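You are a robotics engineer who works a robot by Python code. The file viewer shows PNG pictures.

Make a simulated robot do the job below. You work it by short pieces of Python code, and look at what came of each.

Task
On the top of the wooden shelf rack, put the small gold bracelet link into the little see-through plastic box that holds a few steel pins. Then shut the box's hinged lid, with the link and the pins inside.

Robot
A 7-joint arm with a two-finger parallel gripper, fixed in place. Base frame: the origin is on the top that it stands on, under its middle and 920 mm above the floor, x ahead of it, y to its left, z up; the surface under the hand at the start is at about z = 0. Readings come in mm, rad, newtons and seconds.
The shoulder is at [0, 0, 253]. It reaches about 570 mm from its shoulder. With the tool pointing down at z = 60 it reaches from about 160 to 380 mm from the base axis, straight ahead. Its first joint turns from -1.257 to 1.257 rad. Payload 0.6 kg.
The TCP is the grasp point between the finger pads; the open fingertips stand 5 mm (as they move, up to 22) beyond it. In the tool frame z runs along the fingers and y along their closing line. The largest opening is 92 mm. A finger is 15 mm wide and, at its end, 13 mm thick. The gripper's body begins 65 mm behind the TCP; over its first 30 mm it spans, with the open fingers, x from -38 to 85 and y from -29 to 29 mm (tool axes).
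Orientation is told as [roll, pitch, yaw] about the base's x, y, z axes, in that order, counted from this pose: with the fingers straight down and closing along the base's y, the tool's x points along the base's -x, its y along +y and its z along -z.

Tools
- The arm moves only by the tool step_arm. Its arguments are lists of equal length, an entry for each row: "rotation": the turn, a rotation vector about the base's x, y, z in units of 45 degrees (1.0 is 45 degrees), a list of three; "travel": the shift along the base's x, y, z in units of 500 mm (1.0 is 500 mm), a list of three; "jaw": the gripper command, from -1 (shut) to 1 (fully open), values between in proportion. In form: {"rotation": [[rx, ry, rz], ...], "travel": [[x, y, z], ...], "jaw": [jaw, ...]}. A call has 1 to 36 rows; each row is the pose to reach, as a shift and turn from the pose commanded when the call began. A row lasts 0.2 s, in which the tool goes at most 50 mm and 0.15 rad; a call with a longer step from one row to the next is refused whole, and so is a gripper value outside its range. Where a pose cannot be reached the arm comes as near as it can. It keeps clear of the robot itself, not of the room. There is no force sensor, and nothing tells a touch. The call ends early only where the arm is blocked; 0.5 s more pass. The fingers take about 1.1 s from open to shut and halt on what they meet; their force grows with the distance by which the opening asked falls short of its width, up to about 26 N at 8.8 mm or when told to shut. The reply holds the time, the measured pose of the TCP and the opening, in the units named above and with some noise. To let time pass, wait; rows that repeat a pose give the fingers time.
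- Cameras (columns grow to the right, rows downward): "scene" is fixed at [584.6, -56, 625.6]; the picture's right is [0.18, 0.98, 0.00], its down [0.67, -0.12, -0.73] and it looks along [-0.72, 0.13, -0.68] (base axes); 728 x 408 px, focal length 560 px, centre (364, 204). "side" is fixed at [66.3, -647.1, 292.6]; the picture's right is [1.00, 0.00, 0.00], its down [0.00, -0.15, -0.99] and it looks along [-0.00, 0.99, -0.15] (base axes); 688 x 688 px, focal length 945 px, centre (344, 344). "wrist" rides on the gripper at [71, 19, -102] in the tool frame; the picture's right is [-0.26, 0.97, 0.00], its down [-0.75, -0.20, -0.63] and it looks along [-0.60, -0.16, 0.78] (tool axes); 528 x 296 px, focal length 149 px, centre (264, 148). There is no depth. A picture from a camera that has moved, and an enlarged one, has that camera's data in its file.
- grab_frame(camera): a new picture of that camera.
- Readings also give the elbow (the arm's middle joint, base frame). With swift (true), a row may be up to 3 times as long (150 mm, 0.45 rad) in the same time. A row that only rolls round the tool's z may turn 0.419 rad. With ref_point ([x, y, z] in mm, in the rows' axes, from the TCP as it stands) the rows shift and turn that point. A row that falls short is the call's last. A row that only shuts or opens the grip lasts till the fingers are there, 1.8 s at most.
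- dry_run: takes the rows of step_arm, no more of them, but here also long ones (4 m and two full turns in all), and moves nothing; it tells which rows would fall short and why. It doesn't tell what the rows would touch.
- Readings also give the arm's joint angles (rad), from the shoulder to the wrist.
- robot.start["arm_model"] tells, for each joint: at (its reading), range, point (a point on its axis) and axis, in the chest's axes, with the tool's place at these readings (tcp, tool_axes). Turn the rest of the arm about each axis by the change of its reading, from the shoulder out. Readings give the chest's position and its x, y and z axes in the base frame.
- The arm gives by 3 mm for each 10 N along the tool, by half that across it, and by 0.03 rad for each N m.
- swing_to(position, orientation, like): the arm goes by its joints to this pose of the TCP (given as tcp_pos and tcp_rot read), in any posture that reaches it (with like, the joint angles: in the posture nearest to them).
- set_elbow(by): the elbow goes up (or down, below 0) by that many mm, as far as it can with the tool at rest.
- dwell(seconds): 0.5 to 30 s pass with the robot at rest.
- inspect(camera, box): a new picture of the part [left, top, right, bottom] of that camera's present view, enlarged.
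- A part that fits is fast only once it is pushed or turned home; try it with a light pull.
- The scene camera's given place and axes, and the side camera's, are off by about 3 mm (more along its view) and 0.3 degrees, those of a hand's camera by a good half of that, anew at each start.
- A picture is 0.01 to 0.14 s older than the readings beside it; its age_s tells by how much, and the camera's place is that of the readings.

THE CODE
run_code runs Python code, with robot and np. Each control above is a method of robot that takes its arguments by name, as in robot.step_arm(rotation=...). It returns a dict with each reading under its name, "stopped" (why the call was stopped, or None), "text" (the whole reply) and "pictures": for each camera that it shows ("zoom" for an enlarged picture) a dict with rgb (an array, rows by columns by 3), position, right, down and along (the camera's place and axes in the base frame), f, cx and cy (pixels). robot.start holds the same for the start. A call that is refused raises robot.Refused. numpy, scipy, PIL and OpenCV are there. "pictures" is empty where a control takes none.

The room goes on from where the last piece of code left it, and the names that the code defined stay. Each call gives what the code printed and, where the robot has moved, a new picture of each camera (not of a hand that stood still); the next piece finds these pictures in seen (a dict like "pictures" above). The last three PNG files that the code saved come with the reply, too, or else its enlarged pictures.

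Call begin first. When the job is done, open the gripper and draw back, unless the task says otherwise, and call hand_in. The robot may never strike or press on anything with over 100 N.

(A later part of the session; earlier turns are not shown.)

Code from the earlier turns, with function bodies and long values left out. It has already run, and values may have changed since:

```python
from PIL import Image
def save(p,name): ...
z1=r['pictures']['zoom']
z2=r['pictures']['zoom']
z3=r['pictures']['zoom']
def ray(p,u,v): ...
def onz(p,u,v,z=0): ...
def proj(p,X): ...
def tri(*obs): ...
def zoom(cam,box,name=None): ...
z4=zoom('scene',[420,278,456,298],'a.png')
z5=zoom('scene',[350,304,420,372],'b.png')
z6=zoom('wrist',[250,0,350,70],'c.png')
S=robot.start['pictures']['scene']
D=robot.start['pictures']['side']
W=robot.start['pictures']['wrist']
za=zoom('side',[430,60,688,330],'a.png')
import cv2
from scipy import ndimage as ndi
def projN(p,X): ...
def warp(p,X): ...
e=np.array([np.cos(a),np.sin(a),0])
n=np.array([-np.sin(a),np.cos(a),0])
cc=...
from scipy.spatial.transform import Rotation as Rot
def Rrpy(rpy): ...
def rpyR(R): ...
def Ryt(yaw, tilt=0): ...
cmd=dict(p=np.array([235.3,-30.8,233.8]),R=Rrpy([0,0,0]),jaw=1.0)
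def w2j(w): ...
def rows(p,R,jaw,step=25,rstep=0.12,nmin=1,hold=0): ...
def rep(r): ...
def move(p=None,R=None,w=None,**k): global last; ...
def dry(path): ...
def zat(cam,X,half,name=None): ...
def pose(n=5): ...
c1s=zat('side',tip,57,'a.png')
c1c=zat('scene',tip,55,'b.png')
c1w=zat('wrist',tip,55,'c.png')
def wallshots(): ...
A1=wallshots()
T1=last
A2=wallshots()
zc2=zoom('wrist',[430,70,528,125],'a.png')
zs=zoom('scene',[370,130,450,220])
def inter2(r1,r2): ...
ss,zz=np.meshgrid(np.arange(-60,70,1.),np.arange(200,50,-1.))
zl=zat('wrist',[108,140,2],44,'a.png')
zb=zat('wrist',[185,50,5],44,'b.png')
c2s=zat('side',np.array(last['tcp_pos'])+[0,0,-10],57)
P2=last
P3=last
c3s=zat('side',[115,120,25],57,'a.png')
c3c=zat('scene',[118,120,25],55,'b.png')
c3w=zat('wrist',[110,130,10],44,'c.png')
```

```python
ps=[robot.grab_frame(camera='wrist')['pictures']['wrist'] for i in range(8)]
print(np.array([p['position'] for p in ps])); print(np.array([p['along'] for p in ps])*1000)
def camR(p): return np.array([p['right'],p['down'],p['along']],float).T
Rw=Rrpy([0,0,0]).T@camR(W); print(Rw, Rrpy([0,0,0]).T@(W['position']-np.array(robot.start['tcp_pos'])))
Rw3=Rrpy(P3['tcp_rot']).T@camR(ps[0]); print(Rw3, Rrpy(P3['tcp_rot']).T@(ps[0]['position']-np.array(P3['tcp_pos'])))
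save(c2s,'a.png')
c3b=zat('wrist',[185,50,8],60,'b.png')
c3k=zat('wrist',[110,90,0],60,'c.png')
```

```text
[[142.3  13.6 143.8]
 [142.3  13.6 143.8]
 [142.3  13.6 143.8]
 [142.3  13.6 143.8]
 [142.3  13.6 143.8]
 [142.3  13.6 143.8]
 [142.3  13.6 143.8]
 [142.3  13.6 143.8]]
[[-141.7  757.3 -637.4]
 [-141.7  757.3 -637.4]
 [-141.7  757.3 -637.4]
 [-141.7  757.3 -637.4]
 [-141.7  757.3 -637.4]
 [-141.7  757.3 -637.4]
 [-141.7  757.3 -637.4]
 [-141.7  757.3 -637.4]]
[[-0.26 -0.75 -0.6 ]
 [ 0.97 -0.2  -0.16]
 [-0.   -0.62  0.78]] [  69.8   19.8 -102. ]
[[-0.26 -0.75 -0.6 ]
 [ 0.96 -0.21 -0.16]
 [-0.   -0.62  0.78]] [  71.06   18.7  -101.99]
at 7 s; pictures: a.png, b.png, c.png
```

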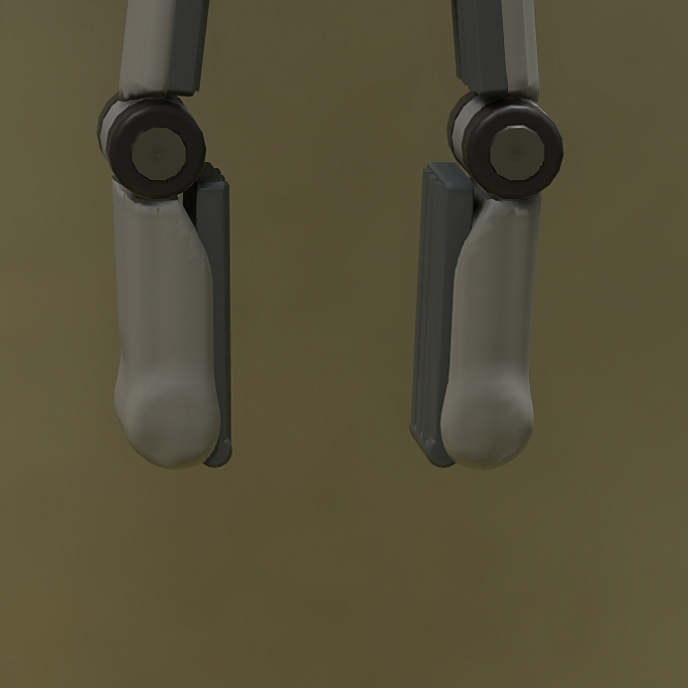

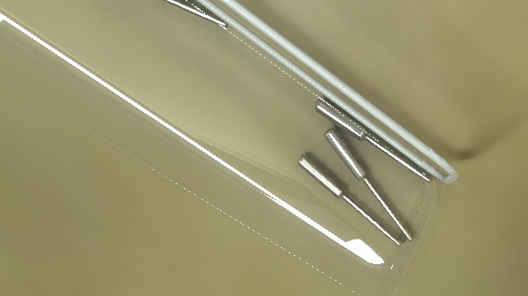

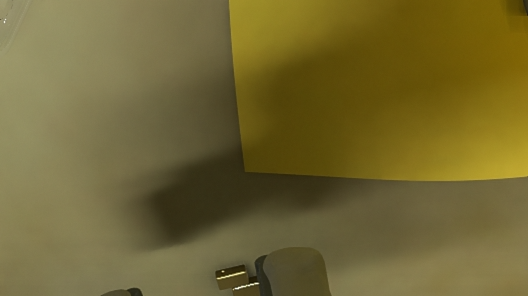

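```python
from scipy.optimize import least_squares
RwN=Rot.from_matrix(Rw).as_matrix(); twN=np.array([70.7,19.1,-102.])
def toolfromcam(p):
    R=Rot.from_matrix(camR(p)).as_matrix()@RwN.T; return np.array(p['position'])-R@twN,R
poses=[]
for rd,pw in [(robot.start,W),(T1,A1[0]),(P2,zl),(P3,c3w)]:
    a_,Ra=toolfromcam(pw); b_=np.array(rd['tcp_pos']); print(a_,b_)
    poses.append(((a_+b_)/2,Rot.from_matrix(np.array([Ra,Rrpy(rd['tcp_rot'])])).mean().as_matrix()))
# obs: (point, cam, pic, poseidx, u, v)
obs=[('L1','c',z4,None,337,276),('L1','s',z3,None,459,349),('L1','w',c3w,3,235,111),
('L2','c',z4,None,281,216),('L2','s',z3,None,357,363),('L2','w',c3w,3,276,100),
('L3','c',z4,None,479,203),('L3','s',z3,None,366,279),('L3','w',c3w,3,251,165),
('L4','c',z4,None,421,142),('L4','s',z3,None,270,292),('L4','w',c3w,3,289,156),
('K1','c',z1,None,417,95),('K1','s',z3,None,449,536),('K1','w',zl,2,238,17),('K1','w',c3k,3,245,172),
('K2','c',z1,None,42,201),('K2','s',D,None,445,643),('K2','w',z6,0,6,44),
('p1t','c',z5,None,357,257),('p1t','s',z2,None,358,484),('p1t','w',z6,0,245,136),('p1t','w',zb,2,240,92),('p1t','w',c3b,3,226,24),
('p1h','c',z5,None,354,339),('p1h','s',z2,None,510,497),('p1h','w',z6,0,242,193),('p1h','w',zb,2,165,96),('p1h','w',c1w,1,319,17),
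('p2h','c',z5,None,423,216),('p2h','s',z2,None,282,435),('p2h','w',z6,0,284,98),('p2h','w',zb,2,287,146),('p2h','w',c3b,3,302,157),('p2h','w',c1w,1,402,52),
('p3t','c',z5,None,402,131),('p3t','s',z2,None,117,434),('p3t','w',z6,0,278,26),('p3t','w',zb,2,366,124),('p3t','w',c3b,3,430,180),
('HL','s',c1s,1,162,94),('HL','w',c1w,1,393,173),('HL','s',c2s,2,158,153),('HL','s',c3s,3,301,92),('HL','c',c3c,3,207,48),
('HR','s',c1s,1,546,94),('HR','w',c1w,1,100,237),('HR','s',c2s,2,516,153),('HR','s',c3s,3,593,53),('HR','c',c3c,3,345,195),('HR','c',c1c,1,342,207)]
names=['L1','L2','L3','L4','K1','K2','p1t','p1h','p2h','p3t']
def camof(x,c,pic,pi):
    if c=='w':
        t,R=toolof(x,pi); d=x[12:18]
        return t+R@(twN+d[:3]), R@Rot.from_rotvec(d[3:]).as_matrix()@RwN
    d=x[0:6] if c=='c' else x[6:12]; base=S if c=='c' else D
    return base['position']+d[:3], Rot.from_rotvec(d[3:]).as_matrix()@camR(base)
NP=len(poses)
def toolof(x,i):
    d=x[21+6*i:27+6*i]; return poses[i][0]+d[:3], Rot.from_rotvec(d[3:]).as_matrix()@poses[i][1]
def ptof(x,nm,pi):
    if nm[0]=='H':
        t,R=toolof(x,pi); return t+R@[x[18],x[19]*(1 if nm=='HL' else -1),x[20]]
    k=21+6*NP+3*names.index(nm); return x[k:k+3]
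def resid(x,verbose=False):
    out=[]
    for nm,c,pic,pi,u,v in obs:
        t,R=camof(x,c,pic,pi); q=R.T@(ptof(x,nm,pi)-t)
        er=np.array([q[0]-(u-pic['cx'])/pic['f']*q[2],q[1]-(v-pic['cy'])/pic['f']*q[2]])
        if verbose and np.abs(er).max()>0.4: print(nm,c,pi,er)
        out+=list(er/0.3)
    out+=list(x[0:3]/3)+list(x[3:6]/0.005)+list(x[6:9]/3)+list(x[9:12]/0.005)+list(x[12:15]/1.7)+list(x[15:18]/0.003)
    for i in range(NP): out+=list(x[21+6*i:24+6*i]/0.5)+list(x[24+6*i:27+6*i]/0.002)
    out+=[(ptof(x,k,0)[2]-ptof(x,'L1',0)[2])/0.1 for k in ('L2','L3','L4')]
    return np.array(out)
x0=np.concatenate([np.zeros(18),[9,22,-18],np.zeros(6*NP)]+[tri(*[(o[2],o[4],o[5]) for o in obs if o[0]==k])[0] for k in names])
sol=least_squares(resid,x0,loss='soft_l1',x_scale='jac'); xs=sol.x; resid(xs,True)
print(sol.cost)
for i in range(3): print(xs[6*i:6*i+3],np.degrees(xs[6*i+3:6*i+6]))
print('knuckle',xs[18:21])
for i in range(NP): print('pose',i,toolof(xs,i)[0],xs[21+6*i:24+6*i])
for k in names: print(k,ptof(xs,k,0))
```

```text
[236.2 -30.6 233.9] [235.3 -31.3 233.9]
[220.63  -0.11 148.51] [220.   -0.1 148.4]
[169.48  49.83 148.26] [170.1  51.1 149. ]
[124.96 104.41  58.83] [124.2 104.7  59.1]
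p2h w 3 [-0.21  0.48]
HL c 3 [0.24 0.65]
14.817383172630244
[ 2.46 -0.58  3.87] [-0.09  0.24  0.21]
[1.13 0.49 1.4 ] [ 0.1  -0.01 -0.1 ]
[-2.85 -0.57  0.66] [ 0.09 -0.2   0.09]
knuckle [  9.11  21.97 -19.08]
pose 0 [235.76 -31.03 233.74] [ 0.01 -0.08 -0.16]
pose 1 [220.14   0.04 148.6 ] [-0.17  0.14  0.15]
pose 2 [169.85  50.68 148.5 ] [ 0.06  0.21 -0.13]
pose 3 [124.59 104.28  59.  ] [ 0.01 -0.28  0.04]
L1 [115.09 130.78   2.83]
L2 [107.41 127.58   2.82]
L3 [109.21 145.36   2.82]
L4 [101.62 142.16   2.83]
K1 [112.64  99.55   0.33]
K2 [135.37 -46.32   0.38]
p1t [188.2   39.82   1.85]
p1h [207.5   35.42   1.8 ]
p2h [180.34  56.33   1.71]
p3t [158.17  56.38   1.95]
at 7 s; pictures: none, as the robot has not moved
```

```python
def fix(p,cam,pi=None):
    q=dict(p)
    if cam=='w':
        if pi is None: t,R=toolfromcam(p)
        else: t,R=toolof(xs,pi)
        d=xs[12:18]; t,R=t+R@(twN+d[:3]), R@Rot.from_rotvec(d[3:]).as_matrix()@RwN
    else: t,R=camof(xs,cam,p,None)
    q.update(position=t,right=R[:,0],down=R[:,1],along=R[:,2]); return q
ZT=-0.5
E0=onz(fix(z4,'c'),388,0,ZT);E1=onz(fix(z4,'c'),591,407,ZT);print(E0,E1,onz(fix(S,'c'),505,405,ZT),onz(fix(z3,'s'),686,302,ZT),onz(fix(c3w,'w',3),200,162,ZT))
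print('mid tail',onz(fix(z4,'c'),300,165,2.83),onz(fix(z4,'c'),354,138,2.83))
zc3=zoom('wrist',[420,110,528,170],'a.png')
for (u,v) in [(345,5),(329,318)]:
    X=inter2(ray(fix(zc2,'w',2),428,189),ray(fix(zs,'c'),u,v)); print('corner',X,(X-E0)@n)
ss,zz=np.meshgrid(np.arange(-40,90,1.),np.arange(200,50,-1.))
for d in np.arange(8,36,1.5):
    X=E0+d*n+ss[...,None]*e+zz[...,None]*np.array([0,0,1.])
    Aa=warp(fix(A1[0],'w',1),X).mean(2);B=warp(fix(A2[0],'w',2),X).mean(2);C=warp(fix(S,'c'),X).mean(2)
    m=ndi.binary_erosion((Aa>60)&(B>60)&(C>60),iterations=14)
    f=lambda I: (ndi.gaussian_filter(I,1)-ndi.gaussian_filter(I,4))[m]
    Aa,B,C=f(Aa),f(B),f(C)
    print(d,m.sum(),round(cc(Aa,B),3),round(cc(Aa,C),3),round(cc(B,C),3))
# fingertip geometry: intersect side rays with tool plane x=+7
def intool(p,u,v,t,R,ax=0,val=7.):
    o,d=ray(p,u,v); o=R.T@(o-t); d=R.T@d; return o+d*(val-o[ax])/d[ax]
t,R=toolof(xs,2)
for uv in [(218,467),(232,448),(170,468),(441,467),(488,469),(533,415),(230,183)]: print(uv,intool(fix(c2s,'s'),*uv,t,R,0,6.5))
```

```text
[ 82.56 144.9   -0.5 ] [130.4  149.64  -0.5 ] [291.11 166.47  -0.5 ] [133.81 149.5   -0.5 ] [119.87 148.58  -0.5 ]
mid tail [102.29 130.87   2.83] [100.17 136.44   2.83]
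corner [-129.93  139.56   67.04] 14.681223210817876
corner [-133.2   141.39   64.91] 16.80461732082113
8.0 7260 0.615 -0.03 -0.026
9.5 7241 0.663 -0.083 -0.073
11.0 7222 0.723 -0.086 -0.109
12.5 7217 0.748 0.02 -0.004
14.0 7199 0.786 0.326 0.307
15.5 7183 0.8 0.678 0.654
17.0 7164 0.801 0.606 0.591
18.5 7148 0.786 0.205 0.234
20.0 7127 0.768 -0.004 -0.01
21.5 7113 0.739 -0.035 -0.06
23.0 7089 0.698 -0.021 -0.03
24.5 7069 0.637 0.016 0.0
26.0 7049 0.59 0.047 0.029
27.5 7027 0.516 0.079 0.055
29.0 7005 0.467 0.07 0.041
30.5 7000 0.394 0.016 -0.014
32.0 6976 0.33 -0.001 -0.026
33.5 6956 0.26 0.038 0.025
35.0 6931 0.206 0.062 0.052
(218, 467) [ 6.5  13.49 20.95]
(232, 448) [ 6.5  11.79 18.53]
(170, 468) [ 6.5  19.44 21.07]
(441, 467) [  6.5  -14.16  20.95]
(488, 469) [  6.5  -19.99  21.21]
(533, 415) [  6.5  -25.4   14.36]
(230, 183) [  6.5   12.61 -14.87]
at 7 s; pictures: a.png
```

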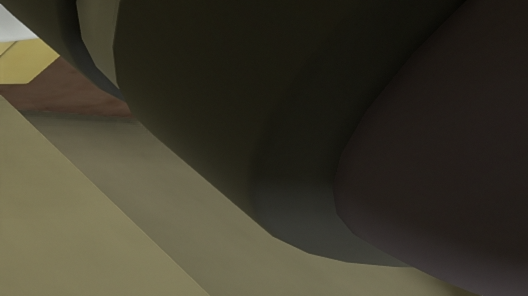

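```python
t,R=toolof(xs,0)
for uv in [(652,197),(650,292),(625,303),(578,300),(586,105),(586,150)]: print(uv,intool(fix(za,'s'),*uv,t,R,1,-10 if uv[0]>600 else 0))
LC=np.array([106.35,135.65,0]); la=np.radians(22.7); ul=np.array([np.cos(la),np.sin(la),0]); vl=np.array([-np.sin(la),np.cos(la),0])
Rg=Ryt(112.7,8.5)
def tcp_for(B,R,L=21.3): return np.array(B,float)-L*R[:,2]
def wallclear(p,R):
    pts=np.array([[-38,11.5,-74],[-38,-11.5,-74],[-20,29,-65],[-20,-29,-65],[-9,-29,-19],[-7.5,-25.5,21],[-28,0,-130],[-35,0,-184],[-25,-25,-184]])
    return 16-((p+pts@R.T)-E0)@n
Bg=LC-2*vl+[0,0,0.5]
print(wallclear(tcp_for(Bg,Rg),Rg))
r=move(tcp_for(Bg-5*vl+[0,0,14],Rg),Rg,step=12,hold=3)
def look(X,hs=40,hc=40,hw=44):
    global vs,vc,vw
    vs=fix(zat('side',np.array(X)+[0,0,-2],hs,'a.png'),'s');vc=fix(zat('scene',X,hc,'b.png'),'c');vw=fix(zat('wrist',X,hw,'c.png'),'w')
look([108,134,10],40,60)
```

```text
(652, 197) [ -38.35  -10.   -100.81]
(650, 292) [-39.04 -10.   -77.78]
(625, 303) [-32.99 -10.   -75.1 ]
(578, 300) [-24.44   0.   -76.09]
(586, 105) [ -24.18    0.   -123.9 ]
(586, 150) [ -24.7     0.   -112.97]
[10.35  3.51 31.28 14.03 17.92 14.74 24.27 25.28 27.29]
t 8.3 tcp [108.2, 126.9, 34.2] rot [-0.003, -0.153, 1.97] w 23.9 stopped None q [-0.529, 0.552, 0.157, 2.515, -0.065, 0.038, -1.306] elbow [99.1, 65.5, 403.9]
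   cmd [110.27 126.29  35.57] err [-2.07  0.61 -1.37] rot err [ 0.31 -0.05  0.15]
at 8 s; pictures: scene, wrist, side, a.png, b.png, c.png
```

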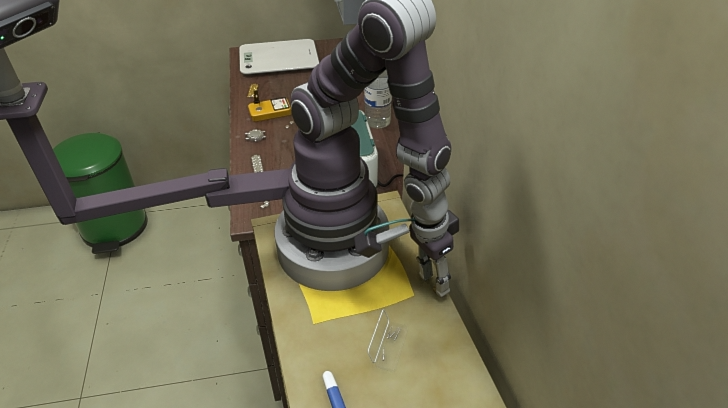

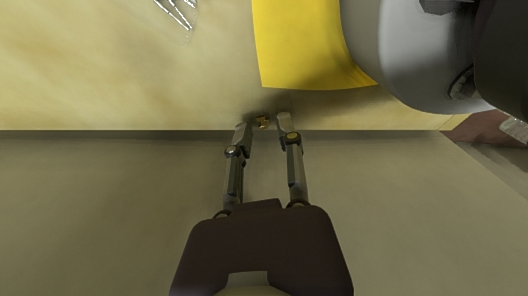

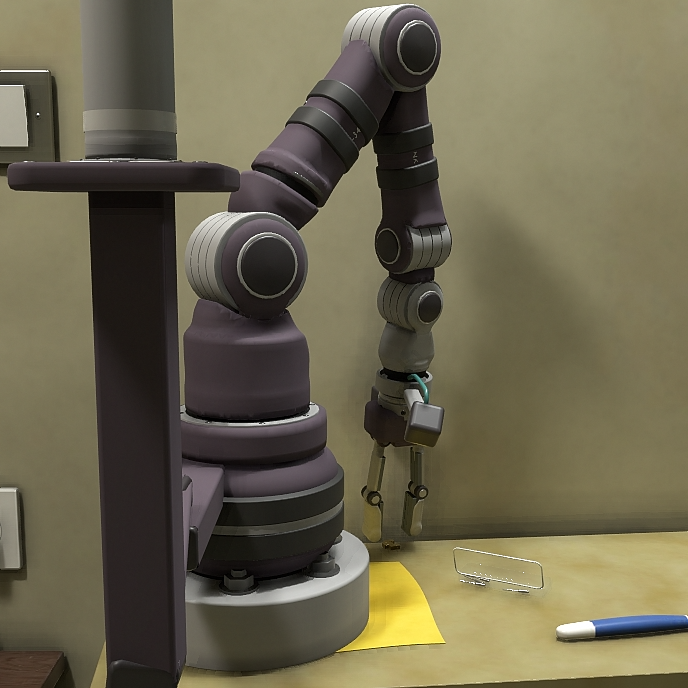

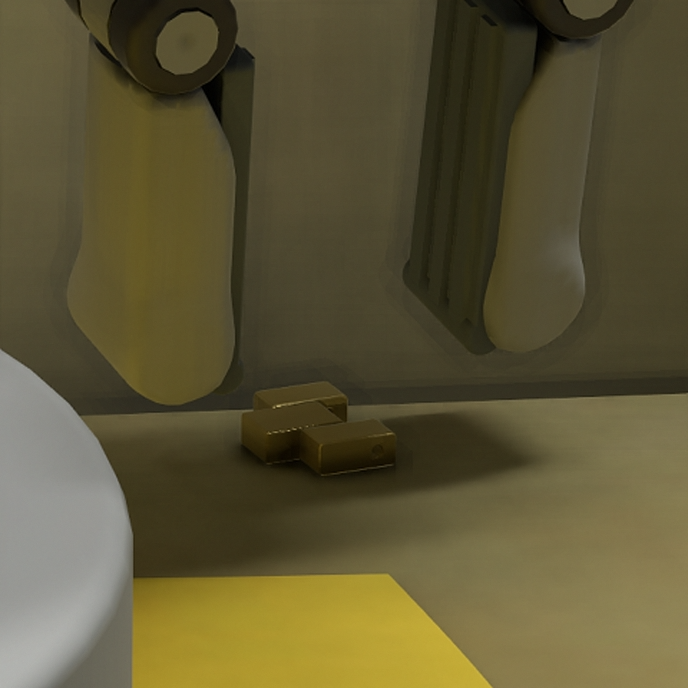

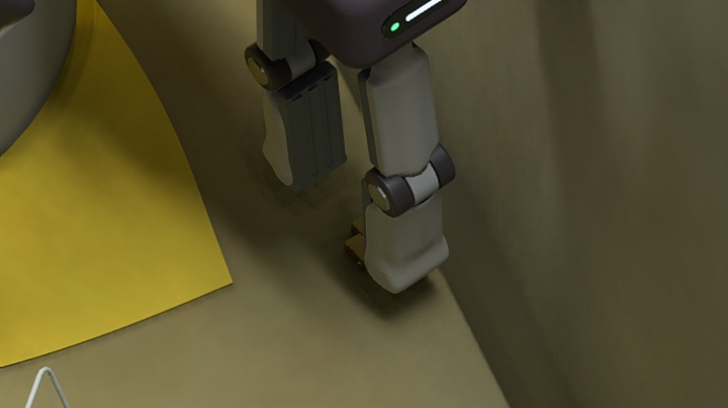

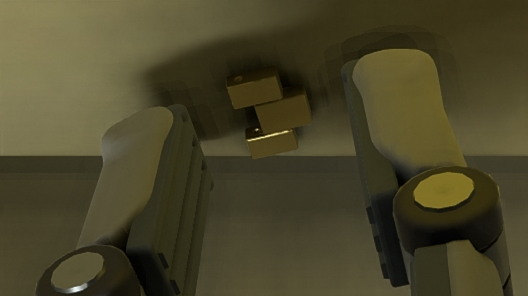

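```python
PT={k:ptof(xs,k,0) for k in names}
def toolest(hobs,wobs,kn=None):
    kn=xs[18:21] if kn is None else kn
    t0=np.array(last['tcp_pos']);R_=Rrpy(last['tcp_rot'])
    def f(d):
        t=t0+d[:3];R=Rot.from_rotvec(d[3:]).as_matrix()@R_; out=[]
        for nm,p,u,v in hobs:
            X=t+R@[kn[0],kn[1]*(1 if nm=='HL' else -1),kn[2]]; q=camR(p).T@(X-p['position'])
            out+=[(q[0]-(u-p['cx'])/p['f']*q[2])/.3,(q[1]-(v-p['cy'])/p['f']*q[2])/.3]
        dd=xs[12:18]; tc,Rc=t+R@(twN+dd[:3]), R@Rot.from_rotvec(dd[3:]).as_matrix()@RwN
        for nm,p,u,v in wobs:
            q=Rc.T@(PT[nm]-tc); out+=[(q[0]-(u-p['cx'])/p['f']*q[2])/.3,(q[1]-(v-p['cy'])/p['f']*q[2])/.3]
        return np.array(out+list(d[:3]/0.5)+list(d[3:]/0.002))
    s=least_squares(f,np.zeros(6),x_scale=[1,1,1,.01,.01,.01]); print('res',s.fun*.3)
    return t0+s.x[:3],Rot.from_rotvec(s.x[3:]).as_matrix()@R_
t,R=toolest([('HL',vs,186,42),('HL',vc,256,70),('HR',vc,378,196)],[('L1',vw,228,87),('L2',vw,278,76),('L3',vw,252,158),('L4',vw,297,149)])
print(t,t-cmd['p'],toolfromcam(zoom('wrist',[0,0,528,296]))[0])
B=t+21.1*R[:,2]; print('pad bottom centre rel link',(B-LC)@ul,(B-LC)@vl,B[2],wallclear(t,R))
```

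```text
res [-0.04 -0.13  0.06  0.08  0.02  0.03 -0.15  0.09 -0.3  -0.05  0.06  0.03
  0.1  -0.21  0.41 -0.3  -0.27 -0.   -0.09  0.02]
[108.88 126.4   33.76] [-1.39  0.11 -1.81] [108.44 126.69  33.85]
pad bottom centre rel link -1.1746539507439102 -6.298458724206702 12.901842046214817 [15.34  8.44 36.24 18.85 22.49 19.11 29.51 30.8  32.73]
at 8 s; pictures: 067_zoom.png
```

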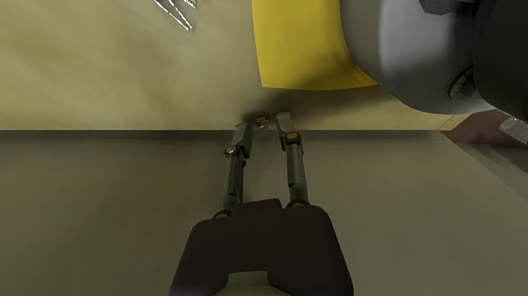

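```python
r=move(cmd['p']+1.2*ul+4.2*vl+[0,0,-3],step=3)
r=move(cmd['p']+[0,0,-7.3],step=3,hold=2)
look([108,134,12],40,60)
```

```text
t 9.1 tcp [110.7, 130.5, 31.6] rot [-0.003, -0.153, 1.97] w 23.9 stopped None q [-0.539, 0.579, 0.161, 2.489, -0.058, 0.037, -1.295] elbow [101.3, 64.3, 401.1]
   cmd [109.75 130.63  32.57] err [ 0.95 -0.13 -0.97] rot err [ 0.31 -0.05  0.15]
t 10.3 tcp [109.9, 131.5, 24.6] rot [-0.003, -0.153, 1.97] w 23.9 stopped None q [-0.545, 0.621, 0.161, 2.477, -0.054, 0.007, -1.297] elbow [108.1, 69.1, 395.2]
   cmd [109.75 130.63  25.27] err [ 0.15  0.87 -0.67] rot err [ 0.31 -0.05  0.15]
at 10 s; pictures: scene, wrist, side, a.png, b.png, c.png
```

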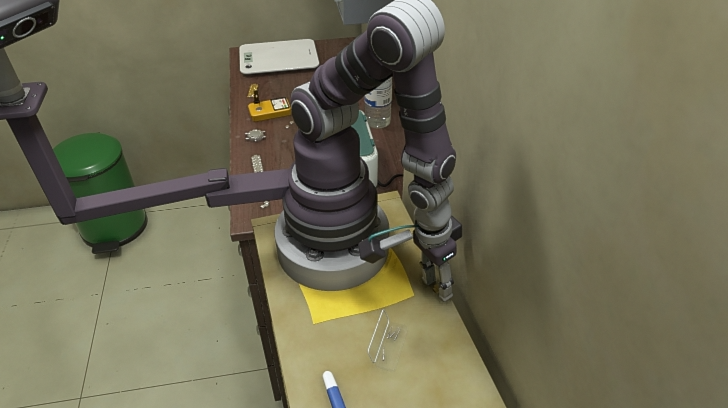

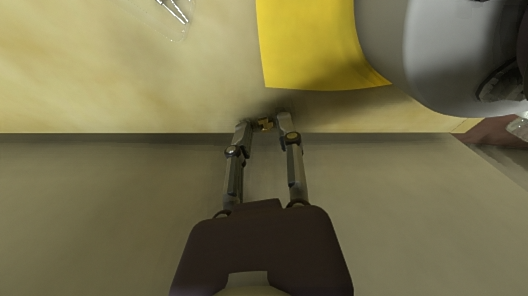

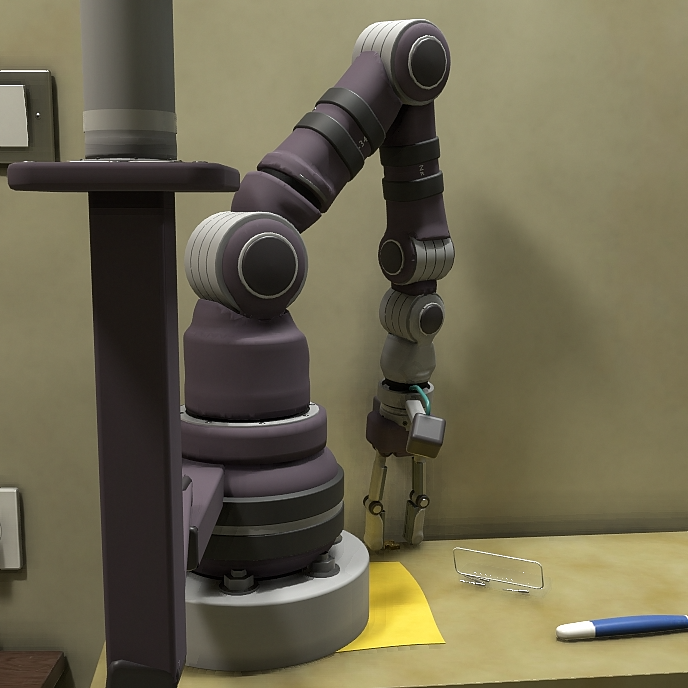

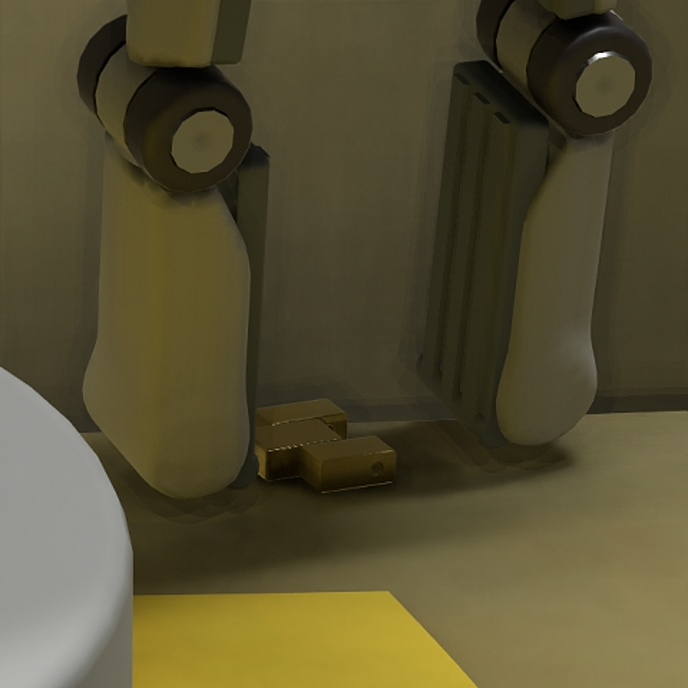

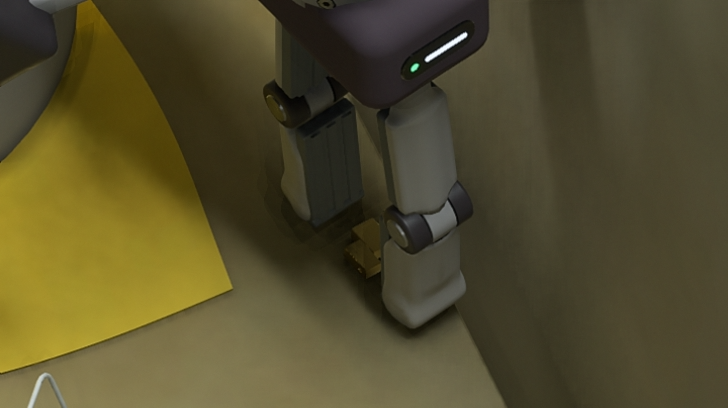

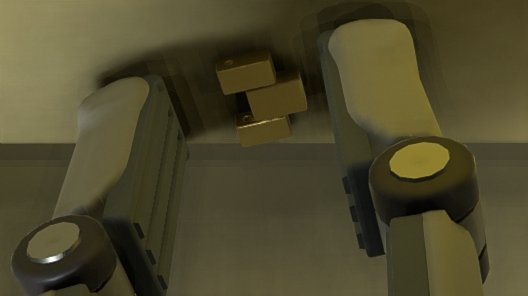

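```python
t,R=toolest([('HL',vs,202,141),('HR',vs,605,85),('HL',vc,275,107),('HR',vc,397,234)],[('L1',vw,217,72),('L2',vw,272,59),('L3',vw,242,148),('L4',vw,291,137)])
print(t,t-cmd['p'])
B=t+21.1*R[:,2]; print('pad bottom centre rel link',(B-LC)@ul,(B-LC)@vl,B[2],wallclear(t,R))
```

```text
res [-0.08 -0.04 -0.05 -0.09  0.04  0.19 -0.07 -0.04 -0.01  0.06 -0.34  0.12
  0.13 -0.24  0.03 -0.22  0.4  -0.28 -0.4  -0.06 -0.01  0.03]
[110.57 131.03  23.94] [ 0.82  0.41 -1.33]
pad bottom centre rel link 2.1632716690786573 -2.680136134073062 3.0852465924137036 [10.86  3.96 31.77 14.37 18.03 14.66 25.01 26.29 28.21]
at 10 s; pictures: none, as the robot has not moved
```

```python
r=move(cmd['p']-1.6*ul+0.5*vl+[0,0,-2.2],step=1.5,hold=2)
look([108,134,12],40,60)
```

```text
t 11.1 tcp [108.5, 129.9, 22.6] rot [-0.003, -0.153, 1.97] w 23.9 stopped None q [-0.546, 0.634, 0.161, 2.484, -0.051, -0.012, -1.295] elbow [107.0, 70.4, 393.0]
   cmd [108.08 130.47  23.07] err [ 0.42 -0.57 -0.47] rot err [ 0.31 -0.05  0.15]
at 11 s; pictures: scene, wrist, side, a.png, b.png, c.png
```

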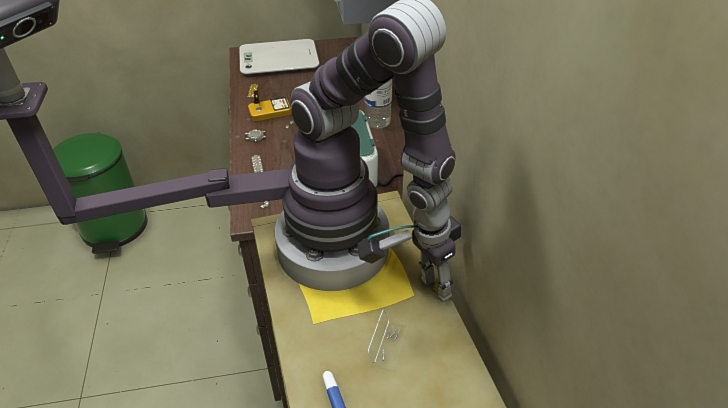

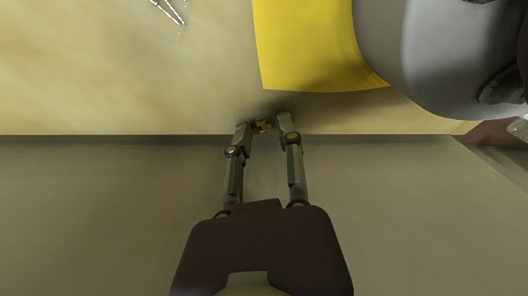

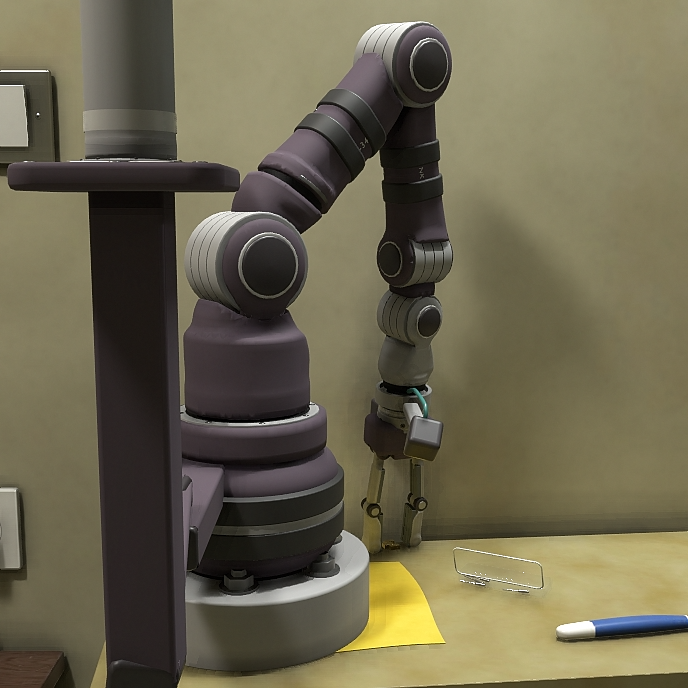

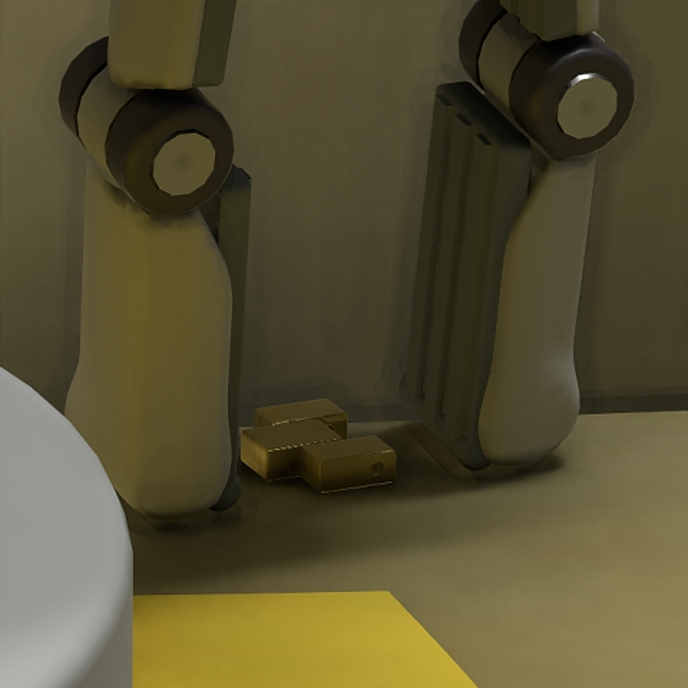

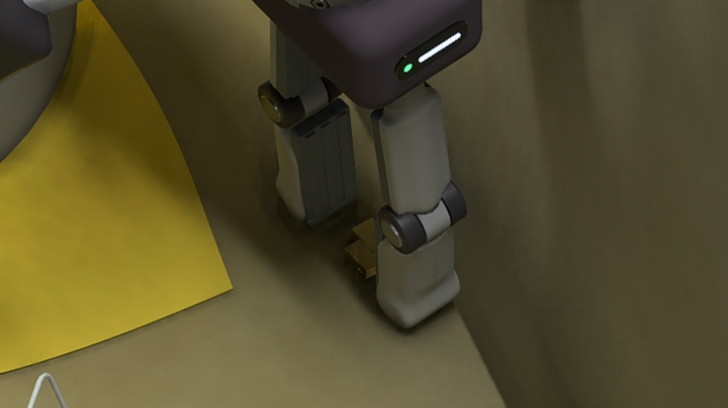

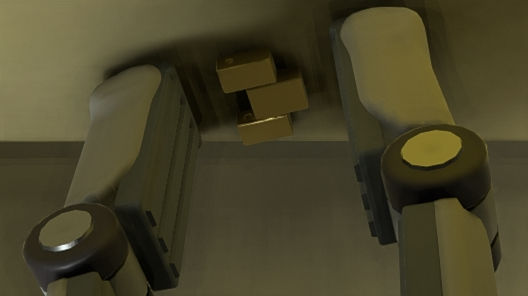

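```python
r=move(cmd['p']+[0,0,-0.2],w=16,hold=3)
s1=zat('side',[108,134,8],30,'d.png')
r=move(w=7,hold=4)
look([108,134,12],40,60)
```

```text
t 12.5 tcp [108.5, 129.9, 22.6] rot [-0.003, -0.153, 1.97] w 16.0 stopped None q [-0.548, 0.634, 0.161, 2.484, -0.051, -0.012, -1.295] elbow [107.0, 70.4, 393.0]
   cmd [108.08 130.47  22.87] err [ 0.42 -0.57 -0.27] rot err [ 0.31 -0.05  0.15]
t 14.1 tcp [108.5, 129.9, 22.6] rot [-0.003, -0.153, 1.97] w 11.8 stopped None q [-0.548, 0.634, 0.161, 2.484, -0.051, -0.012, -1.295] elbow [107.0, 70.4, 393.0]
   cmd [108.08 130.47  22.87] err [ 0.42 -0.57 -0.27] rot err [ 0.31 -0.05  0.15]
at 14 s; pictures: scene, wrist, side, a.png, b.png, c.png
```

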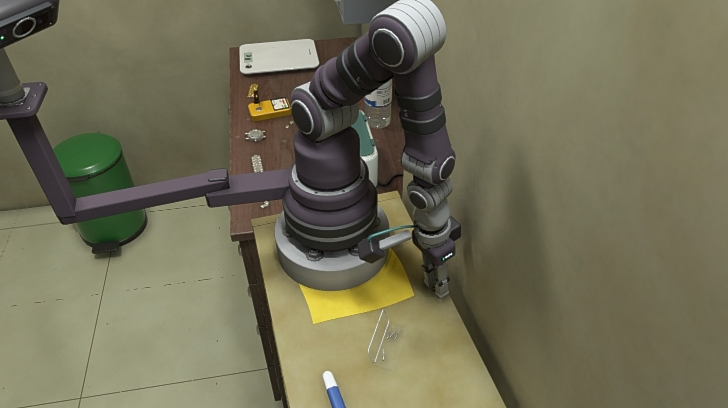

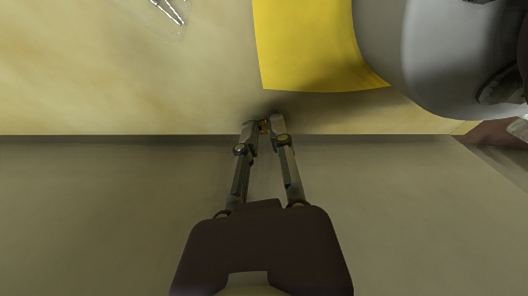

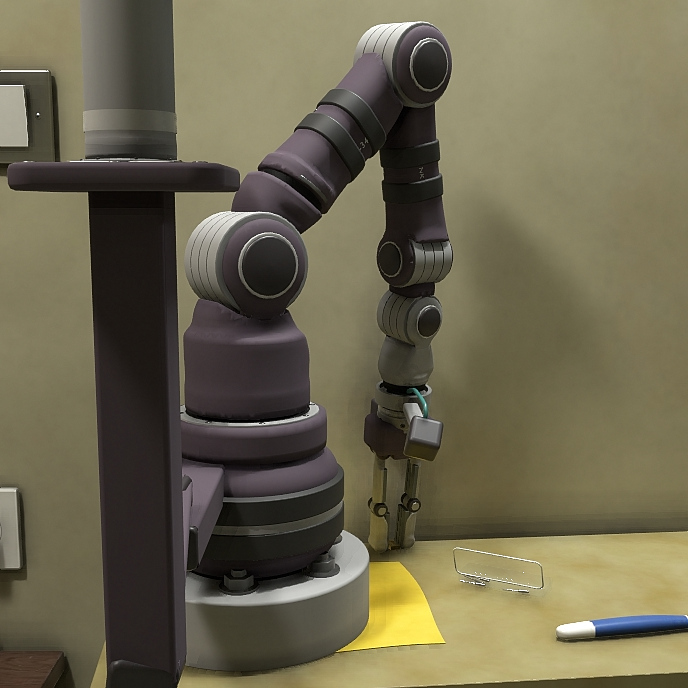

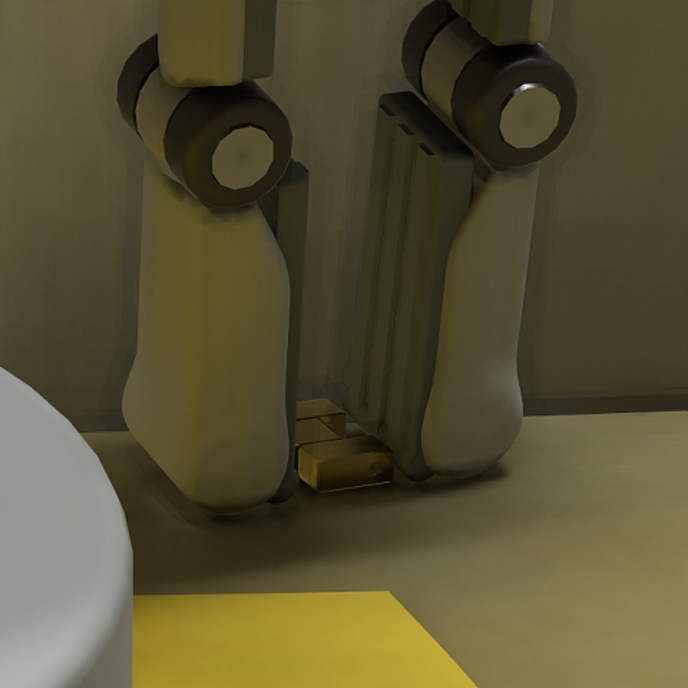

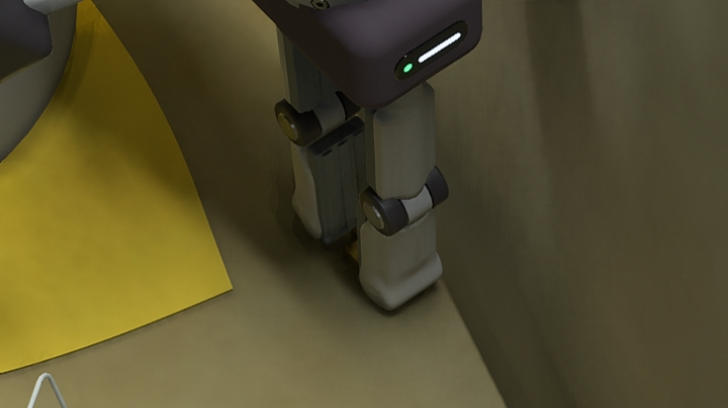

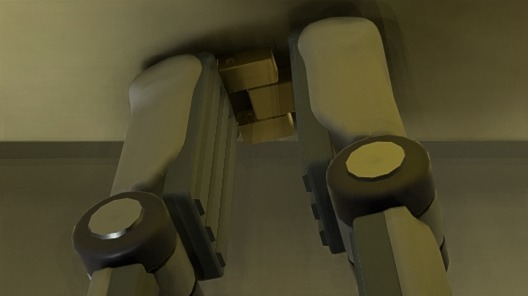

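```python
r=move(cmd['p']-3*n+[0,0,2.5],step=1.5)
r=move(cmd['p']-15*n+10*e+[0,0,2.5],step=5,hold=1)
look([118,117,12],40,60)
```

```text
t 15.1 tcp [109.0, 128.0, 25.5] rot [-0.003, -0.152, 1.97] w 11.8 stopped None q [-0.536, 0.618, 0.155, 2.492, -0.058, -0.005, -1.309] elbow [108.4, 68.2, 393.0]
   cmd [108.37 127.48  25.37] err [0.63 0.52 0.13] rot err [ 0.26 -0.08  0.15]
t 16.2 tcp [120.1, 114.6, 27.6] rot [-0.003, -0.152, 1.97] w 11.8 stopped None q [-0.457, 0.6, 0.11, 2.494, -0.089, 0.024, -1.419] elbow [113.0, 58.2, 395.3]
   cmd [119.73 113.49  27.87] err [ 0.37  1.11 -0.27] rot err [ 0.26 -0.08  0.15]
at 16 s; pictures: scene, wrist, side, a.png, b.png, c.png
```

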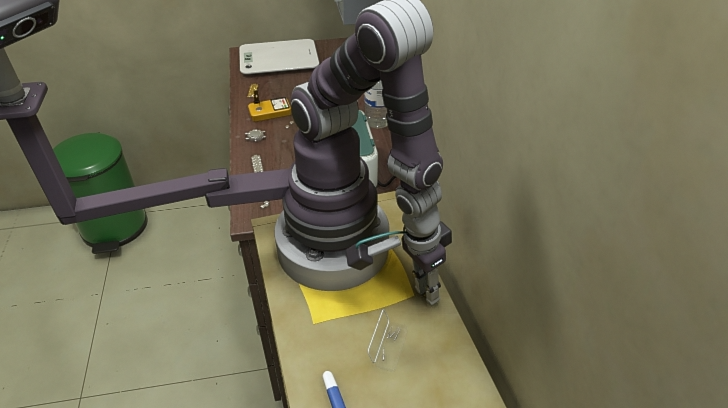

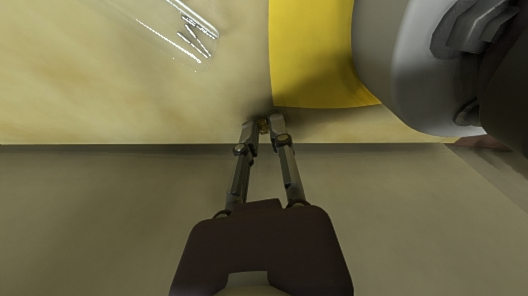

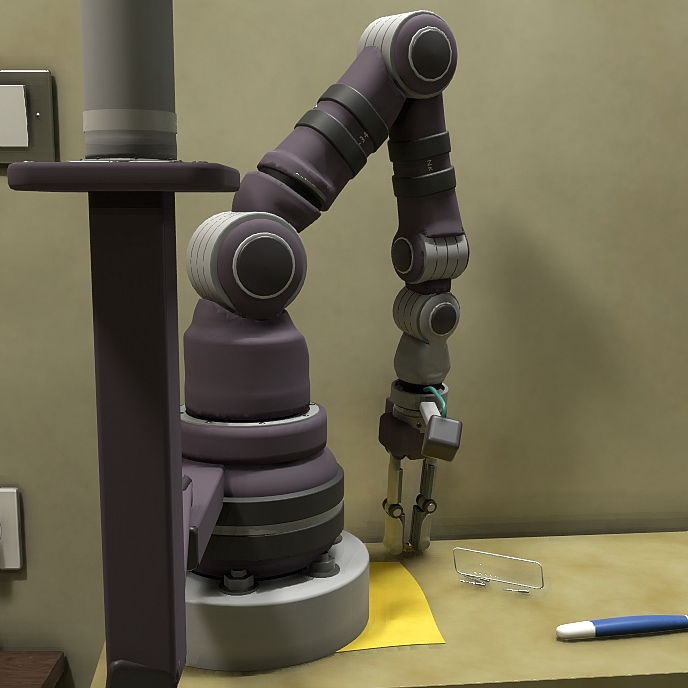

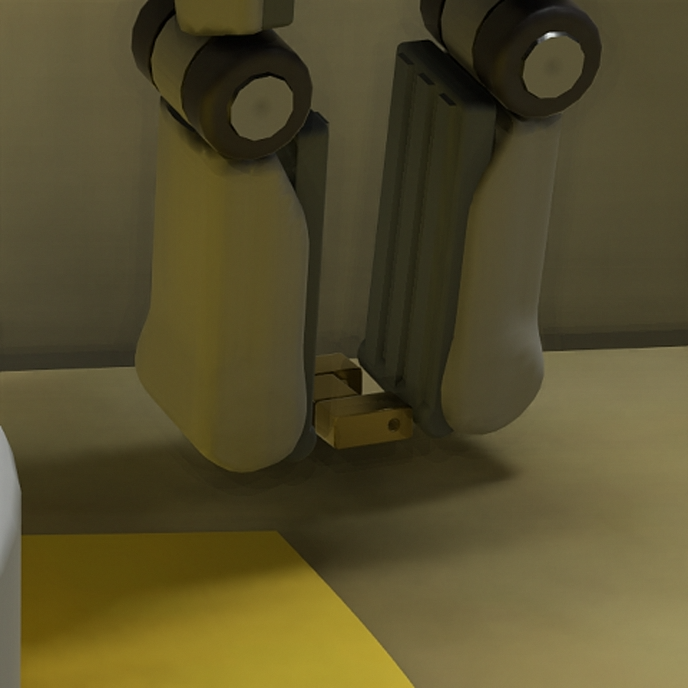

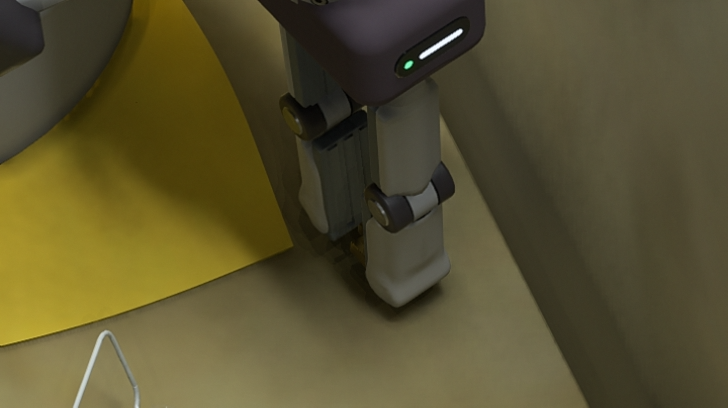

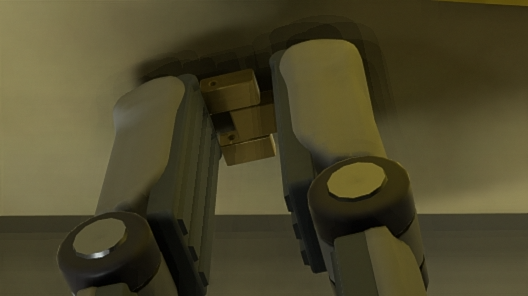

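```python
def avgz(cam,box,n=6):
    zs_=[zoom(cam,box) for i in range(n)]
    z=dict(zs_[0]); z['rgb']=np.mean([np.array(q['rgb'],float) for q in zs_],0); return fix(z,{'scene':'c','side':'s','wrist':'w'}[cam])
def enh(z,name,gain=7,sig=20,up=1.5,pts=None):
    I=np.array(z['rgb'],float); lo=ndi.median_filter(cv2.resize(I,None,fx=.25,fy=.25,interpolation=cv2.INTER_AREA),size=(21,21,1)); lo=cv2.resize(lo,(I.shape[1],I.shape[0]))
    lo=ndi.gaussian_filter(lo,(8,8,0))
    J=np.clip(128+gain*(ndi.gaussian_filter(I,(.7,.7,0))-lo),0,255).astype(np.uint8)
    J=cv2.resize(J,None,fx=up,fy=up,interpolation=cv2.INTER_CUBIC)
    if pts is not None:
        for X in pts:
            u,v=proj(z,X)*up; cv2.circle(J,(int(u),int(v)),1,(255,0,0),-1)
    Image.fromarray(J).save(name)
bs=avgz('side',[445,520,560,620]); bc=avgz('scene',[340,305,440,372]); bw=avgz('wrist',[110,0,240,74])
enh(bs,'a.png');enh(bc,'b.png');enh(bw,'c.png',up=2)
```

```text
at 16 s; pictures: a.png, b.png, c.png
```

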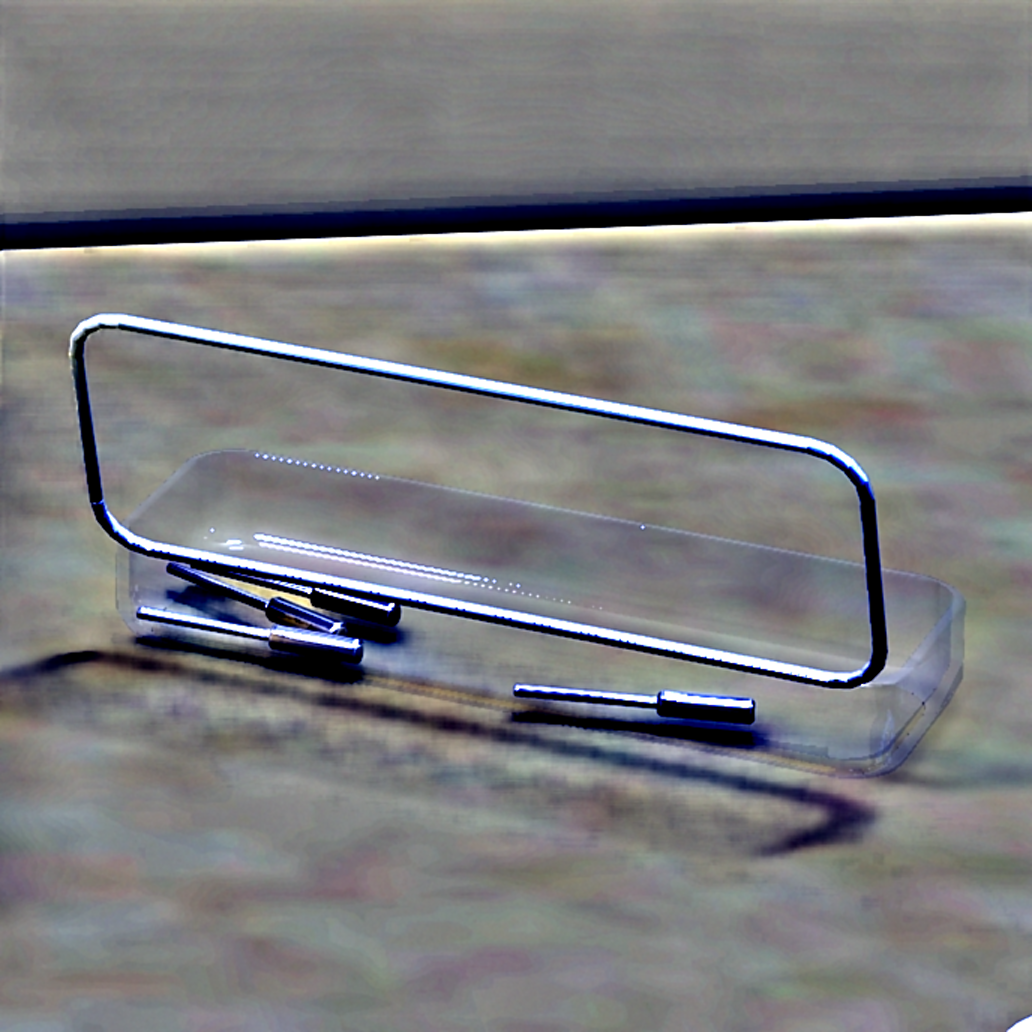

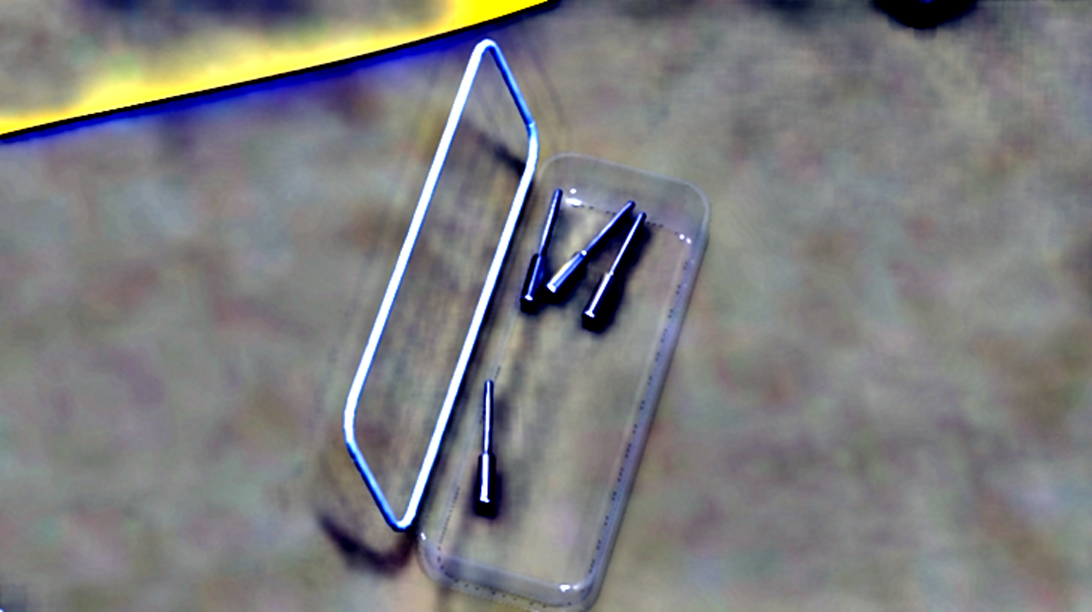

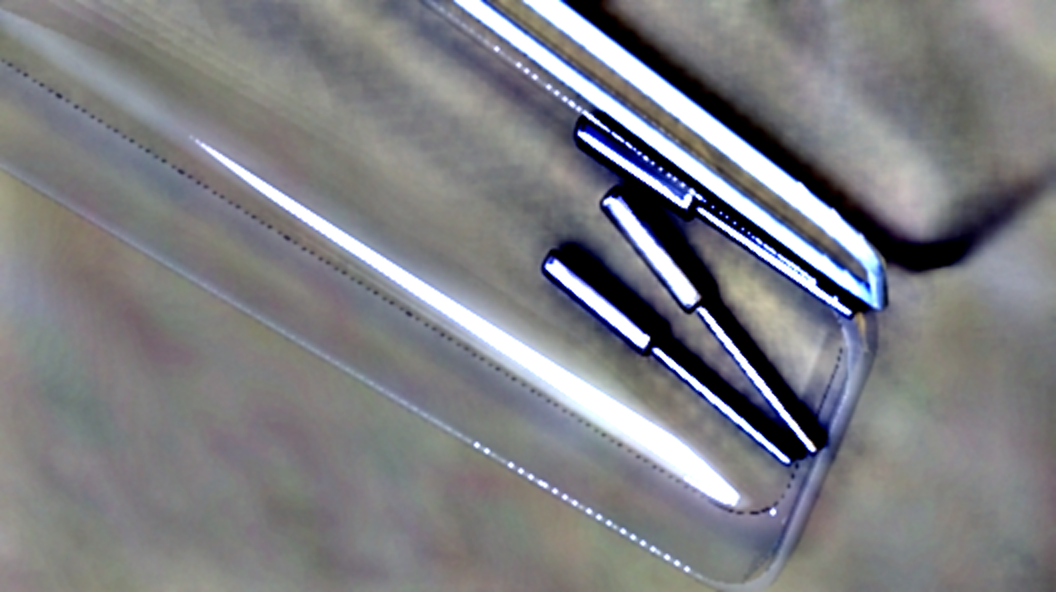

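```python
def plane(p,a,b,s):
    o,d1=ray(p,a[0]/s,a[1]/s);o,d2=ray(p,b[0]/s,b[1]/s);nn=np.cross(d1,d2);nn/=np.linalg.norm(nn);return nn,nn@o
def line3(*pl):
    A=np.array([p[0] for p in pl]);b=np.array([p[1] for p in pl])
    d=np.linalg.svd(A)[2][-1]; d*=np.sign(d[0])
    X=np.linalg.lstsq(np.vstack([A,d]),np.append(b,d@[188,48,10]),rcond=None)[0]
    return X,d,A@X-b
rim=line3(plane(bs,(250,451),(900,572),1.5),plane(bc,(708,235),(598,590),1.5),plane(bw,(0,165),(690,573),2))
top=line3(plane(bs,(125,321),(800,441),1.5),plane(bc,(477,55),(350,410),1.5),plane(bw,(540,0),(800,195),2))
bot=line3(plane(bs,(150,550),(830,682),1.5),plane(bc,(530,172),(412,515),1.5),plane(bw,(465,0),(830,275),2))
for l in (rim,top,bot): print(l,np.degrees(np.arctan2(l[1][1],l[1][0])))
le=line3(plane(bs,(77,360),(97,500),1.5),plane(bc,(497,50),(531,122),1.5))
ri=line3(plane(bs,(868,500),(880,650),1.5),plane(bc,(350,442),(392,520),1.5))
print(le,ri)
ba=np.mean([np.arctan2(l[1][1],l[1][0]) for l in (rim,top,bot)])
ub=np.array([np.cos(ba),np.sin(ba),0]);vb=np.array([-np.sin(ba),np.cos(ba),0]);zb_=np.array([0,0,1.])
O=np.array([188,48,0.])
tb=lambda X: np.array([(X-O)@ub,(X-O)@vb,X[2]])
for nm,l in dict(rim=rim,top=top,bot=bot,le=le,ri=ri).items(): print(nm,tb(l[0]))
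print('scene rim ends',[tb(onz(bc,u/1.5,v/1.5,rim[0][2])) for u,v in [(575,153),(685,180),(450,563),(560,588)]])
print('floor',[tb(onz(bc,u/1.5,v/1.5,0)) for u,v in [(610,211),(660,227),(667,335),(612,520),(455,500),(490,590)]])
print('side bottom',[tb(onz(bs,u/1.5,v/1.5,-0.5)) for u,v in [(830,776),(640,741),(935,720)]])
for k in ('p1t','p1h','p2h','p3t'): print(k,tb(PT[k]))
print([tb(onz(bc,u/1.5,v/1.5,1.8)) for u,v in [(529,308),(551,292)]])
```

```text
(array([195.97,  63.07,   8.5 ]), array([ 0.88, -0.47,  0.  ]), array([0.08, 0.08, 0.13])) -27.873759659268593
(array([179.36,  31.56,  33.  ]), array([ 0.89, -0.46,  0.  ]), array([-0.09, -0.17, -0.2 ])) -27.568830123259723
(array([183.3 ,  39.2 ,   9.25]), array([ 0.88, -0.47, -0.  ]), array([-0.08, -0.14, -0.18])) -28.114253454968875
(array([155.13,  55.37,   6.67]), array([ 0.16,  0.3 , -0.94]), array([0., 0.])) (array([216.11,  23.23,   6.54]), array([ 0.15,  0.31, -0.94]), array([-0.,  0.]))
rim [ 0.01 17.05  8.5 ]
top [  0.04 -18.57  33.  ]
bot [-0.05 -9.98  9.25]
le [-32.5   -8.84   6.67]
ri [36.43 -8.76  6.54]
scene rim ends [array([-33.07,  -4.87,   8.5 ]), array([-33.33,  11.62,   8.5 ]), array([36.92, -3.2 ,  8.5 ]), array([36.08, 12.11,  8.5 ])]
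floor [array([-30.7 ,   1.39,   0.  ]), array([-30.21,   9.08,   0.  ]), array([-12.7 ,  14.72,   0.  ]), array([18.68, 15.04,  0.  ]), array([22.24, -6.67,  0.  ]), array([34.27,  1.89,  0.  ])]
side bottom [array([31.35, -6.71, -0.5 ]), array([15.09, -7.25, -0.5 ]), array([35.92,  8.71, -0.5 ])]
p1t [ 4.   -7.14  1.85]
p1h [23.11 -2.01  1.8 ]
p2h [-10.66   3.79   1.71]
p3t [-30.29  -6.52   1.95]
[array([-9.92, -5.1 ,  1.8 ]), array([-13.48,  -2.82,   1.8 ])]
at 16 s; pictures: none, as the robot has not moved
```

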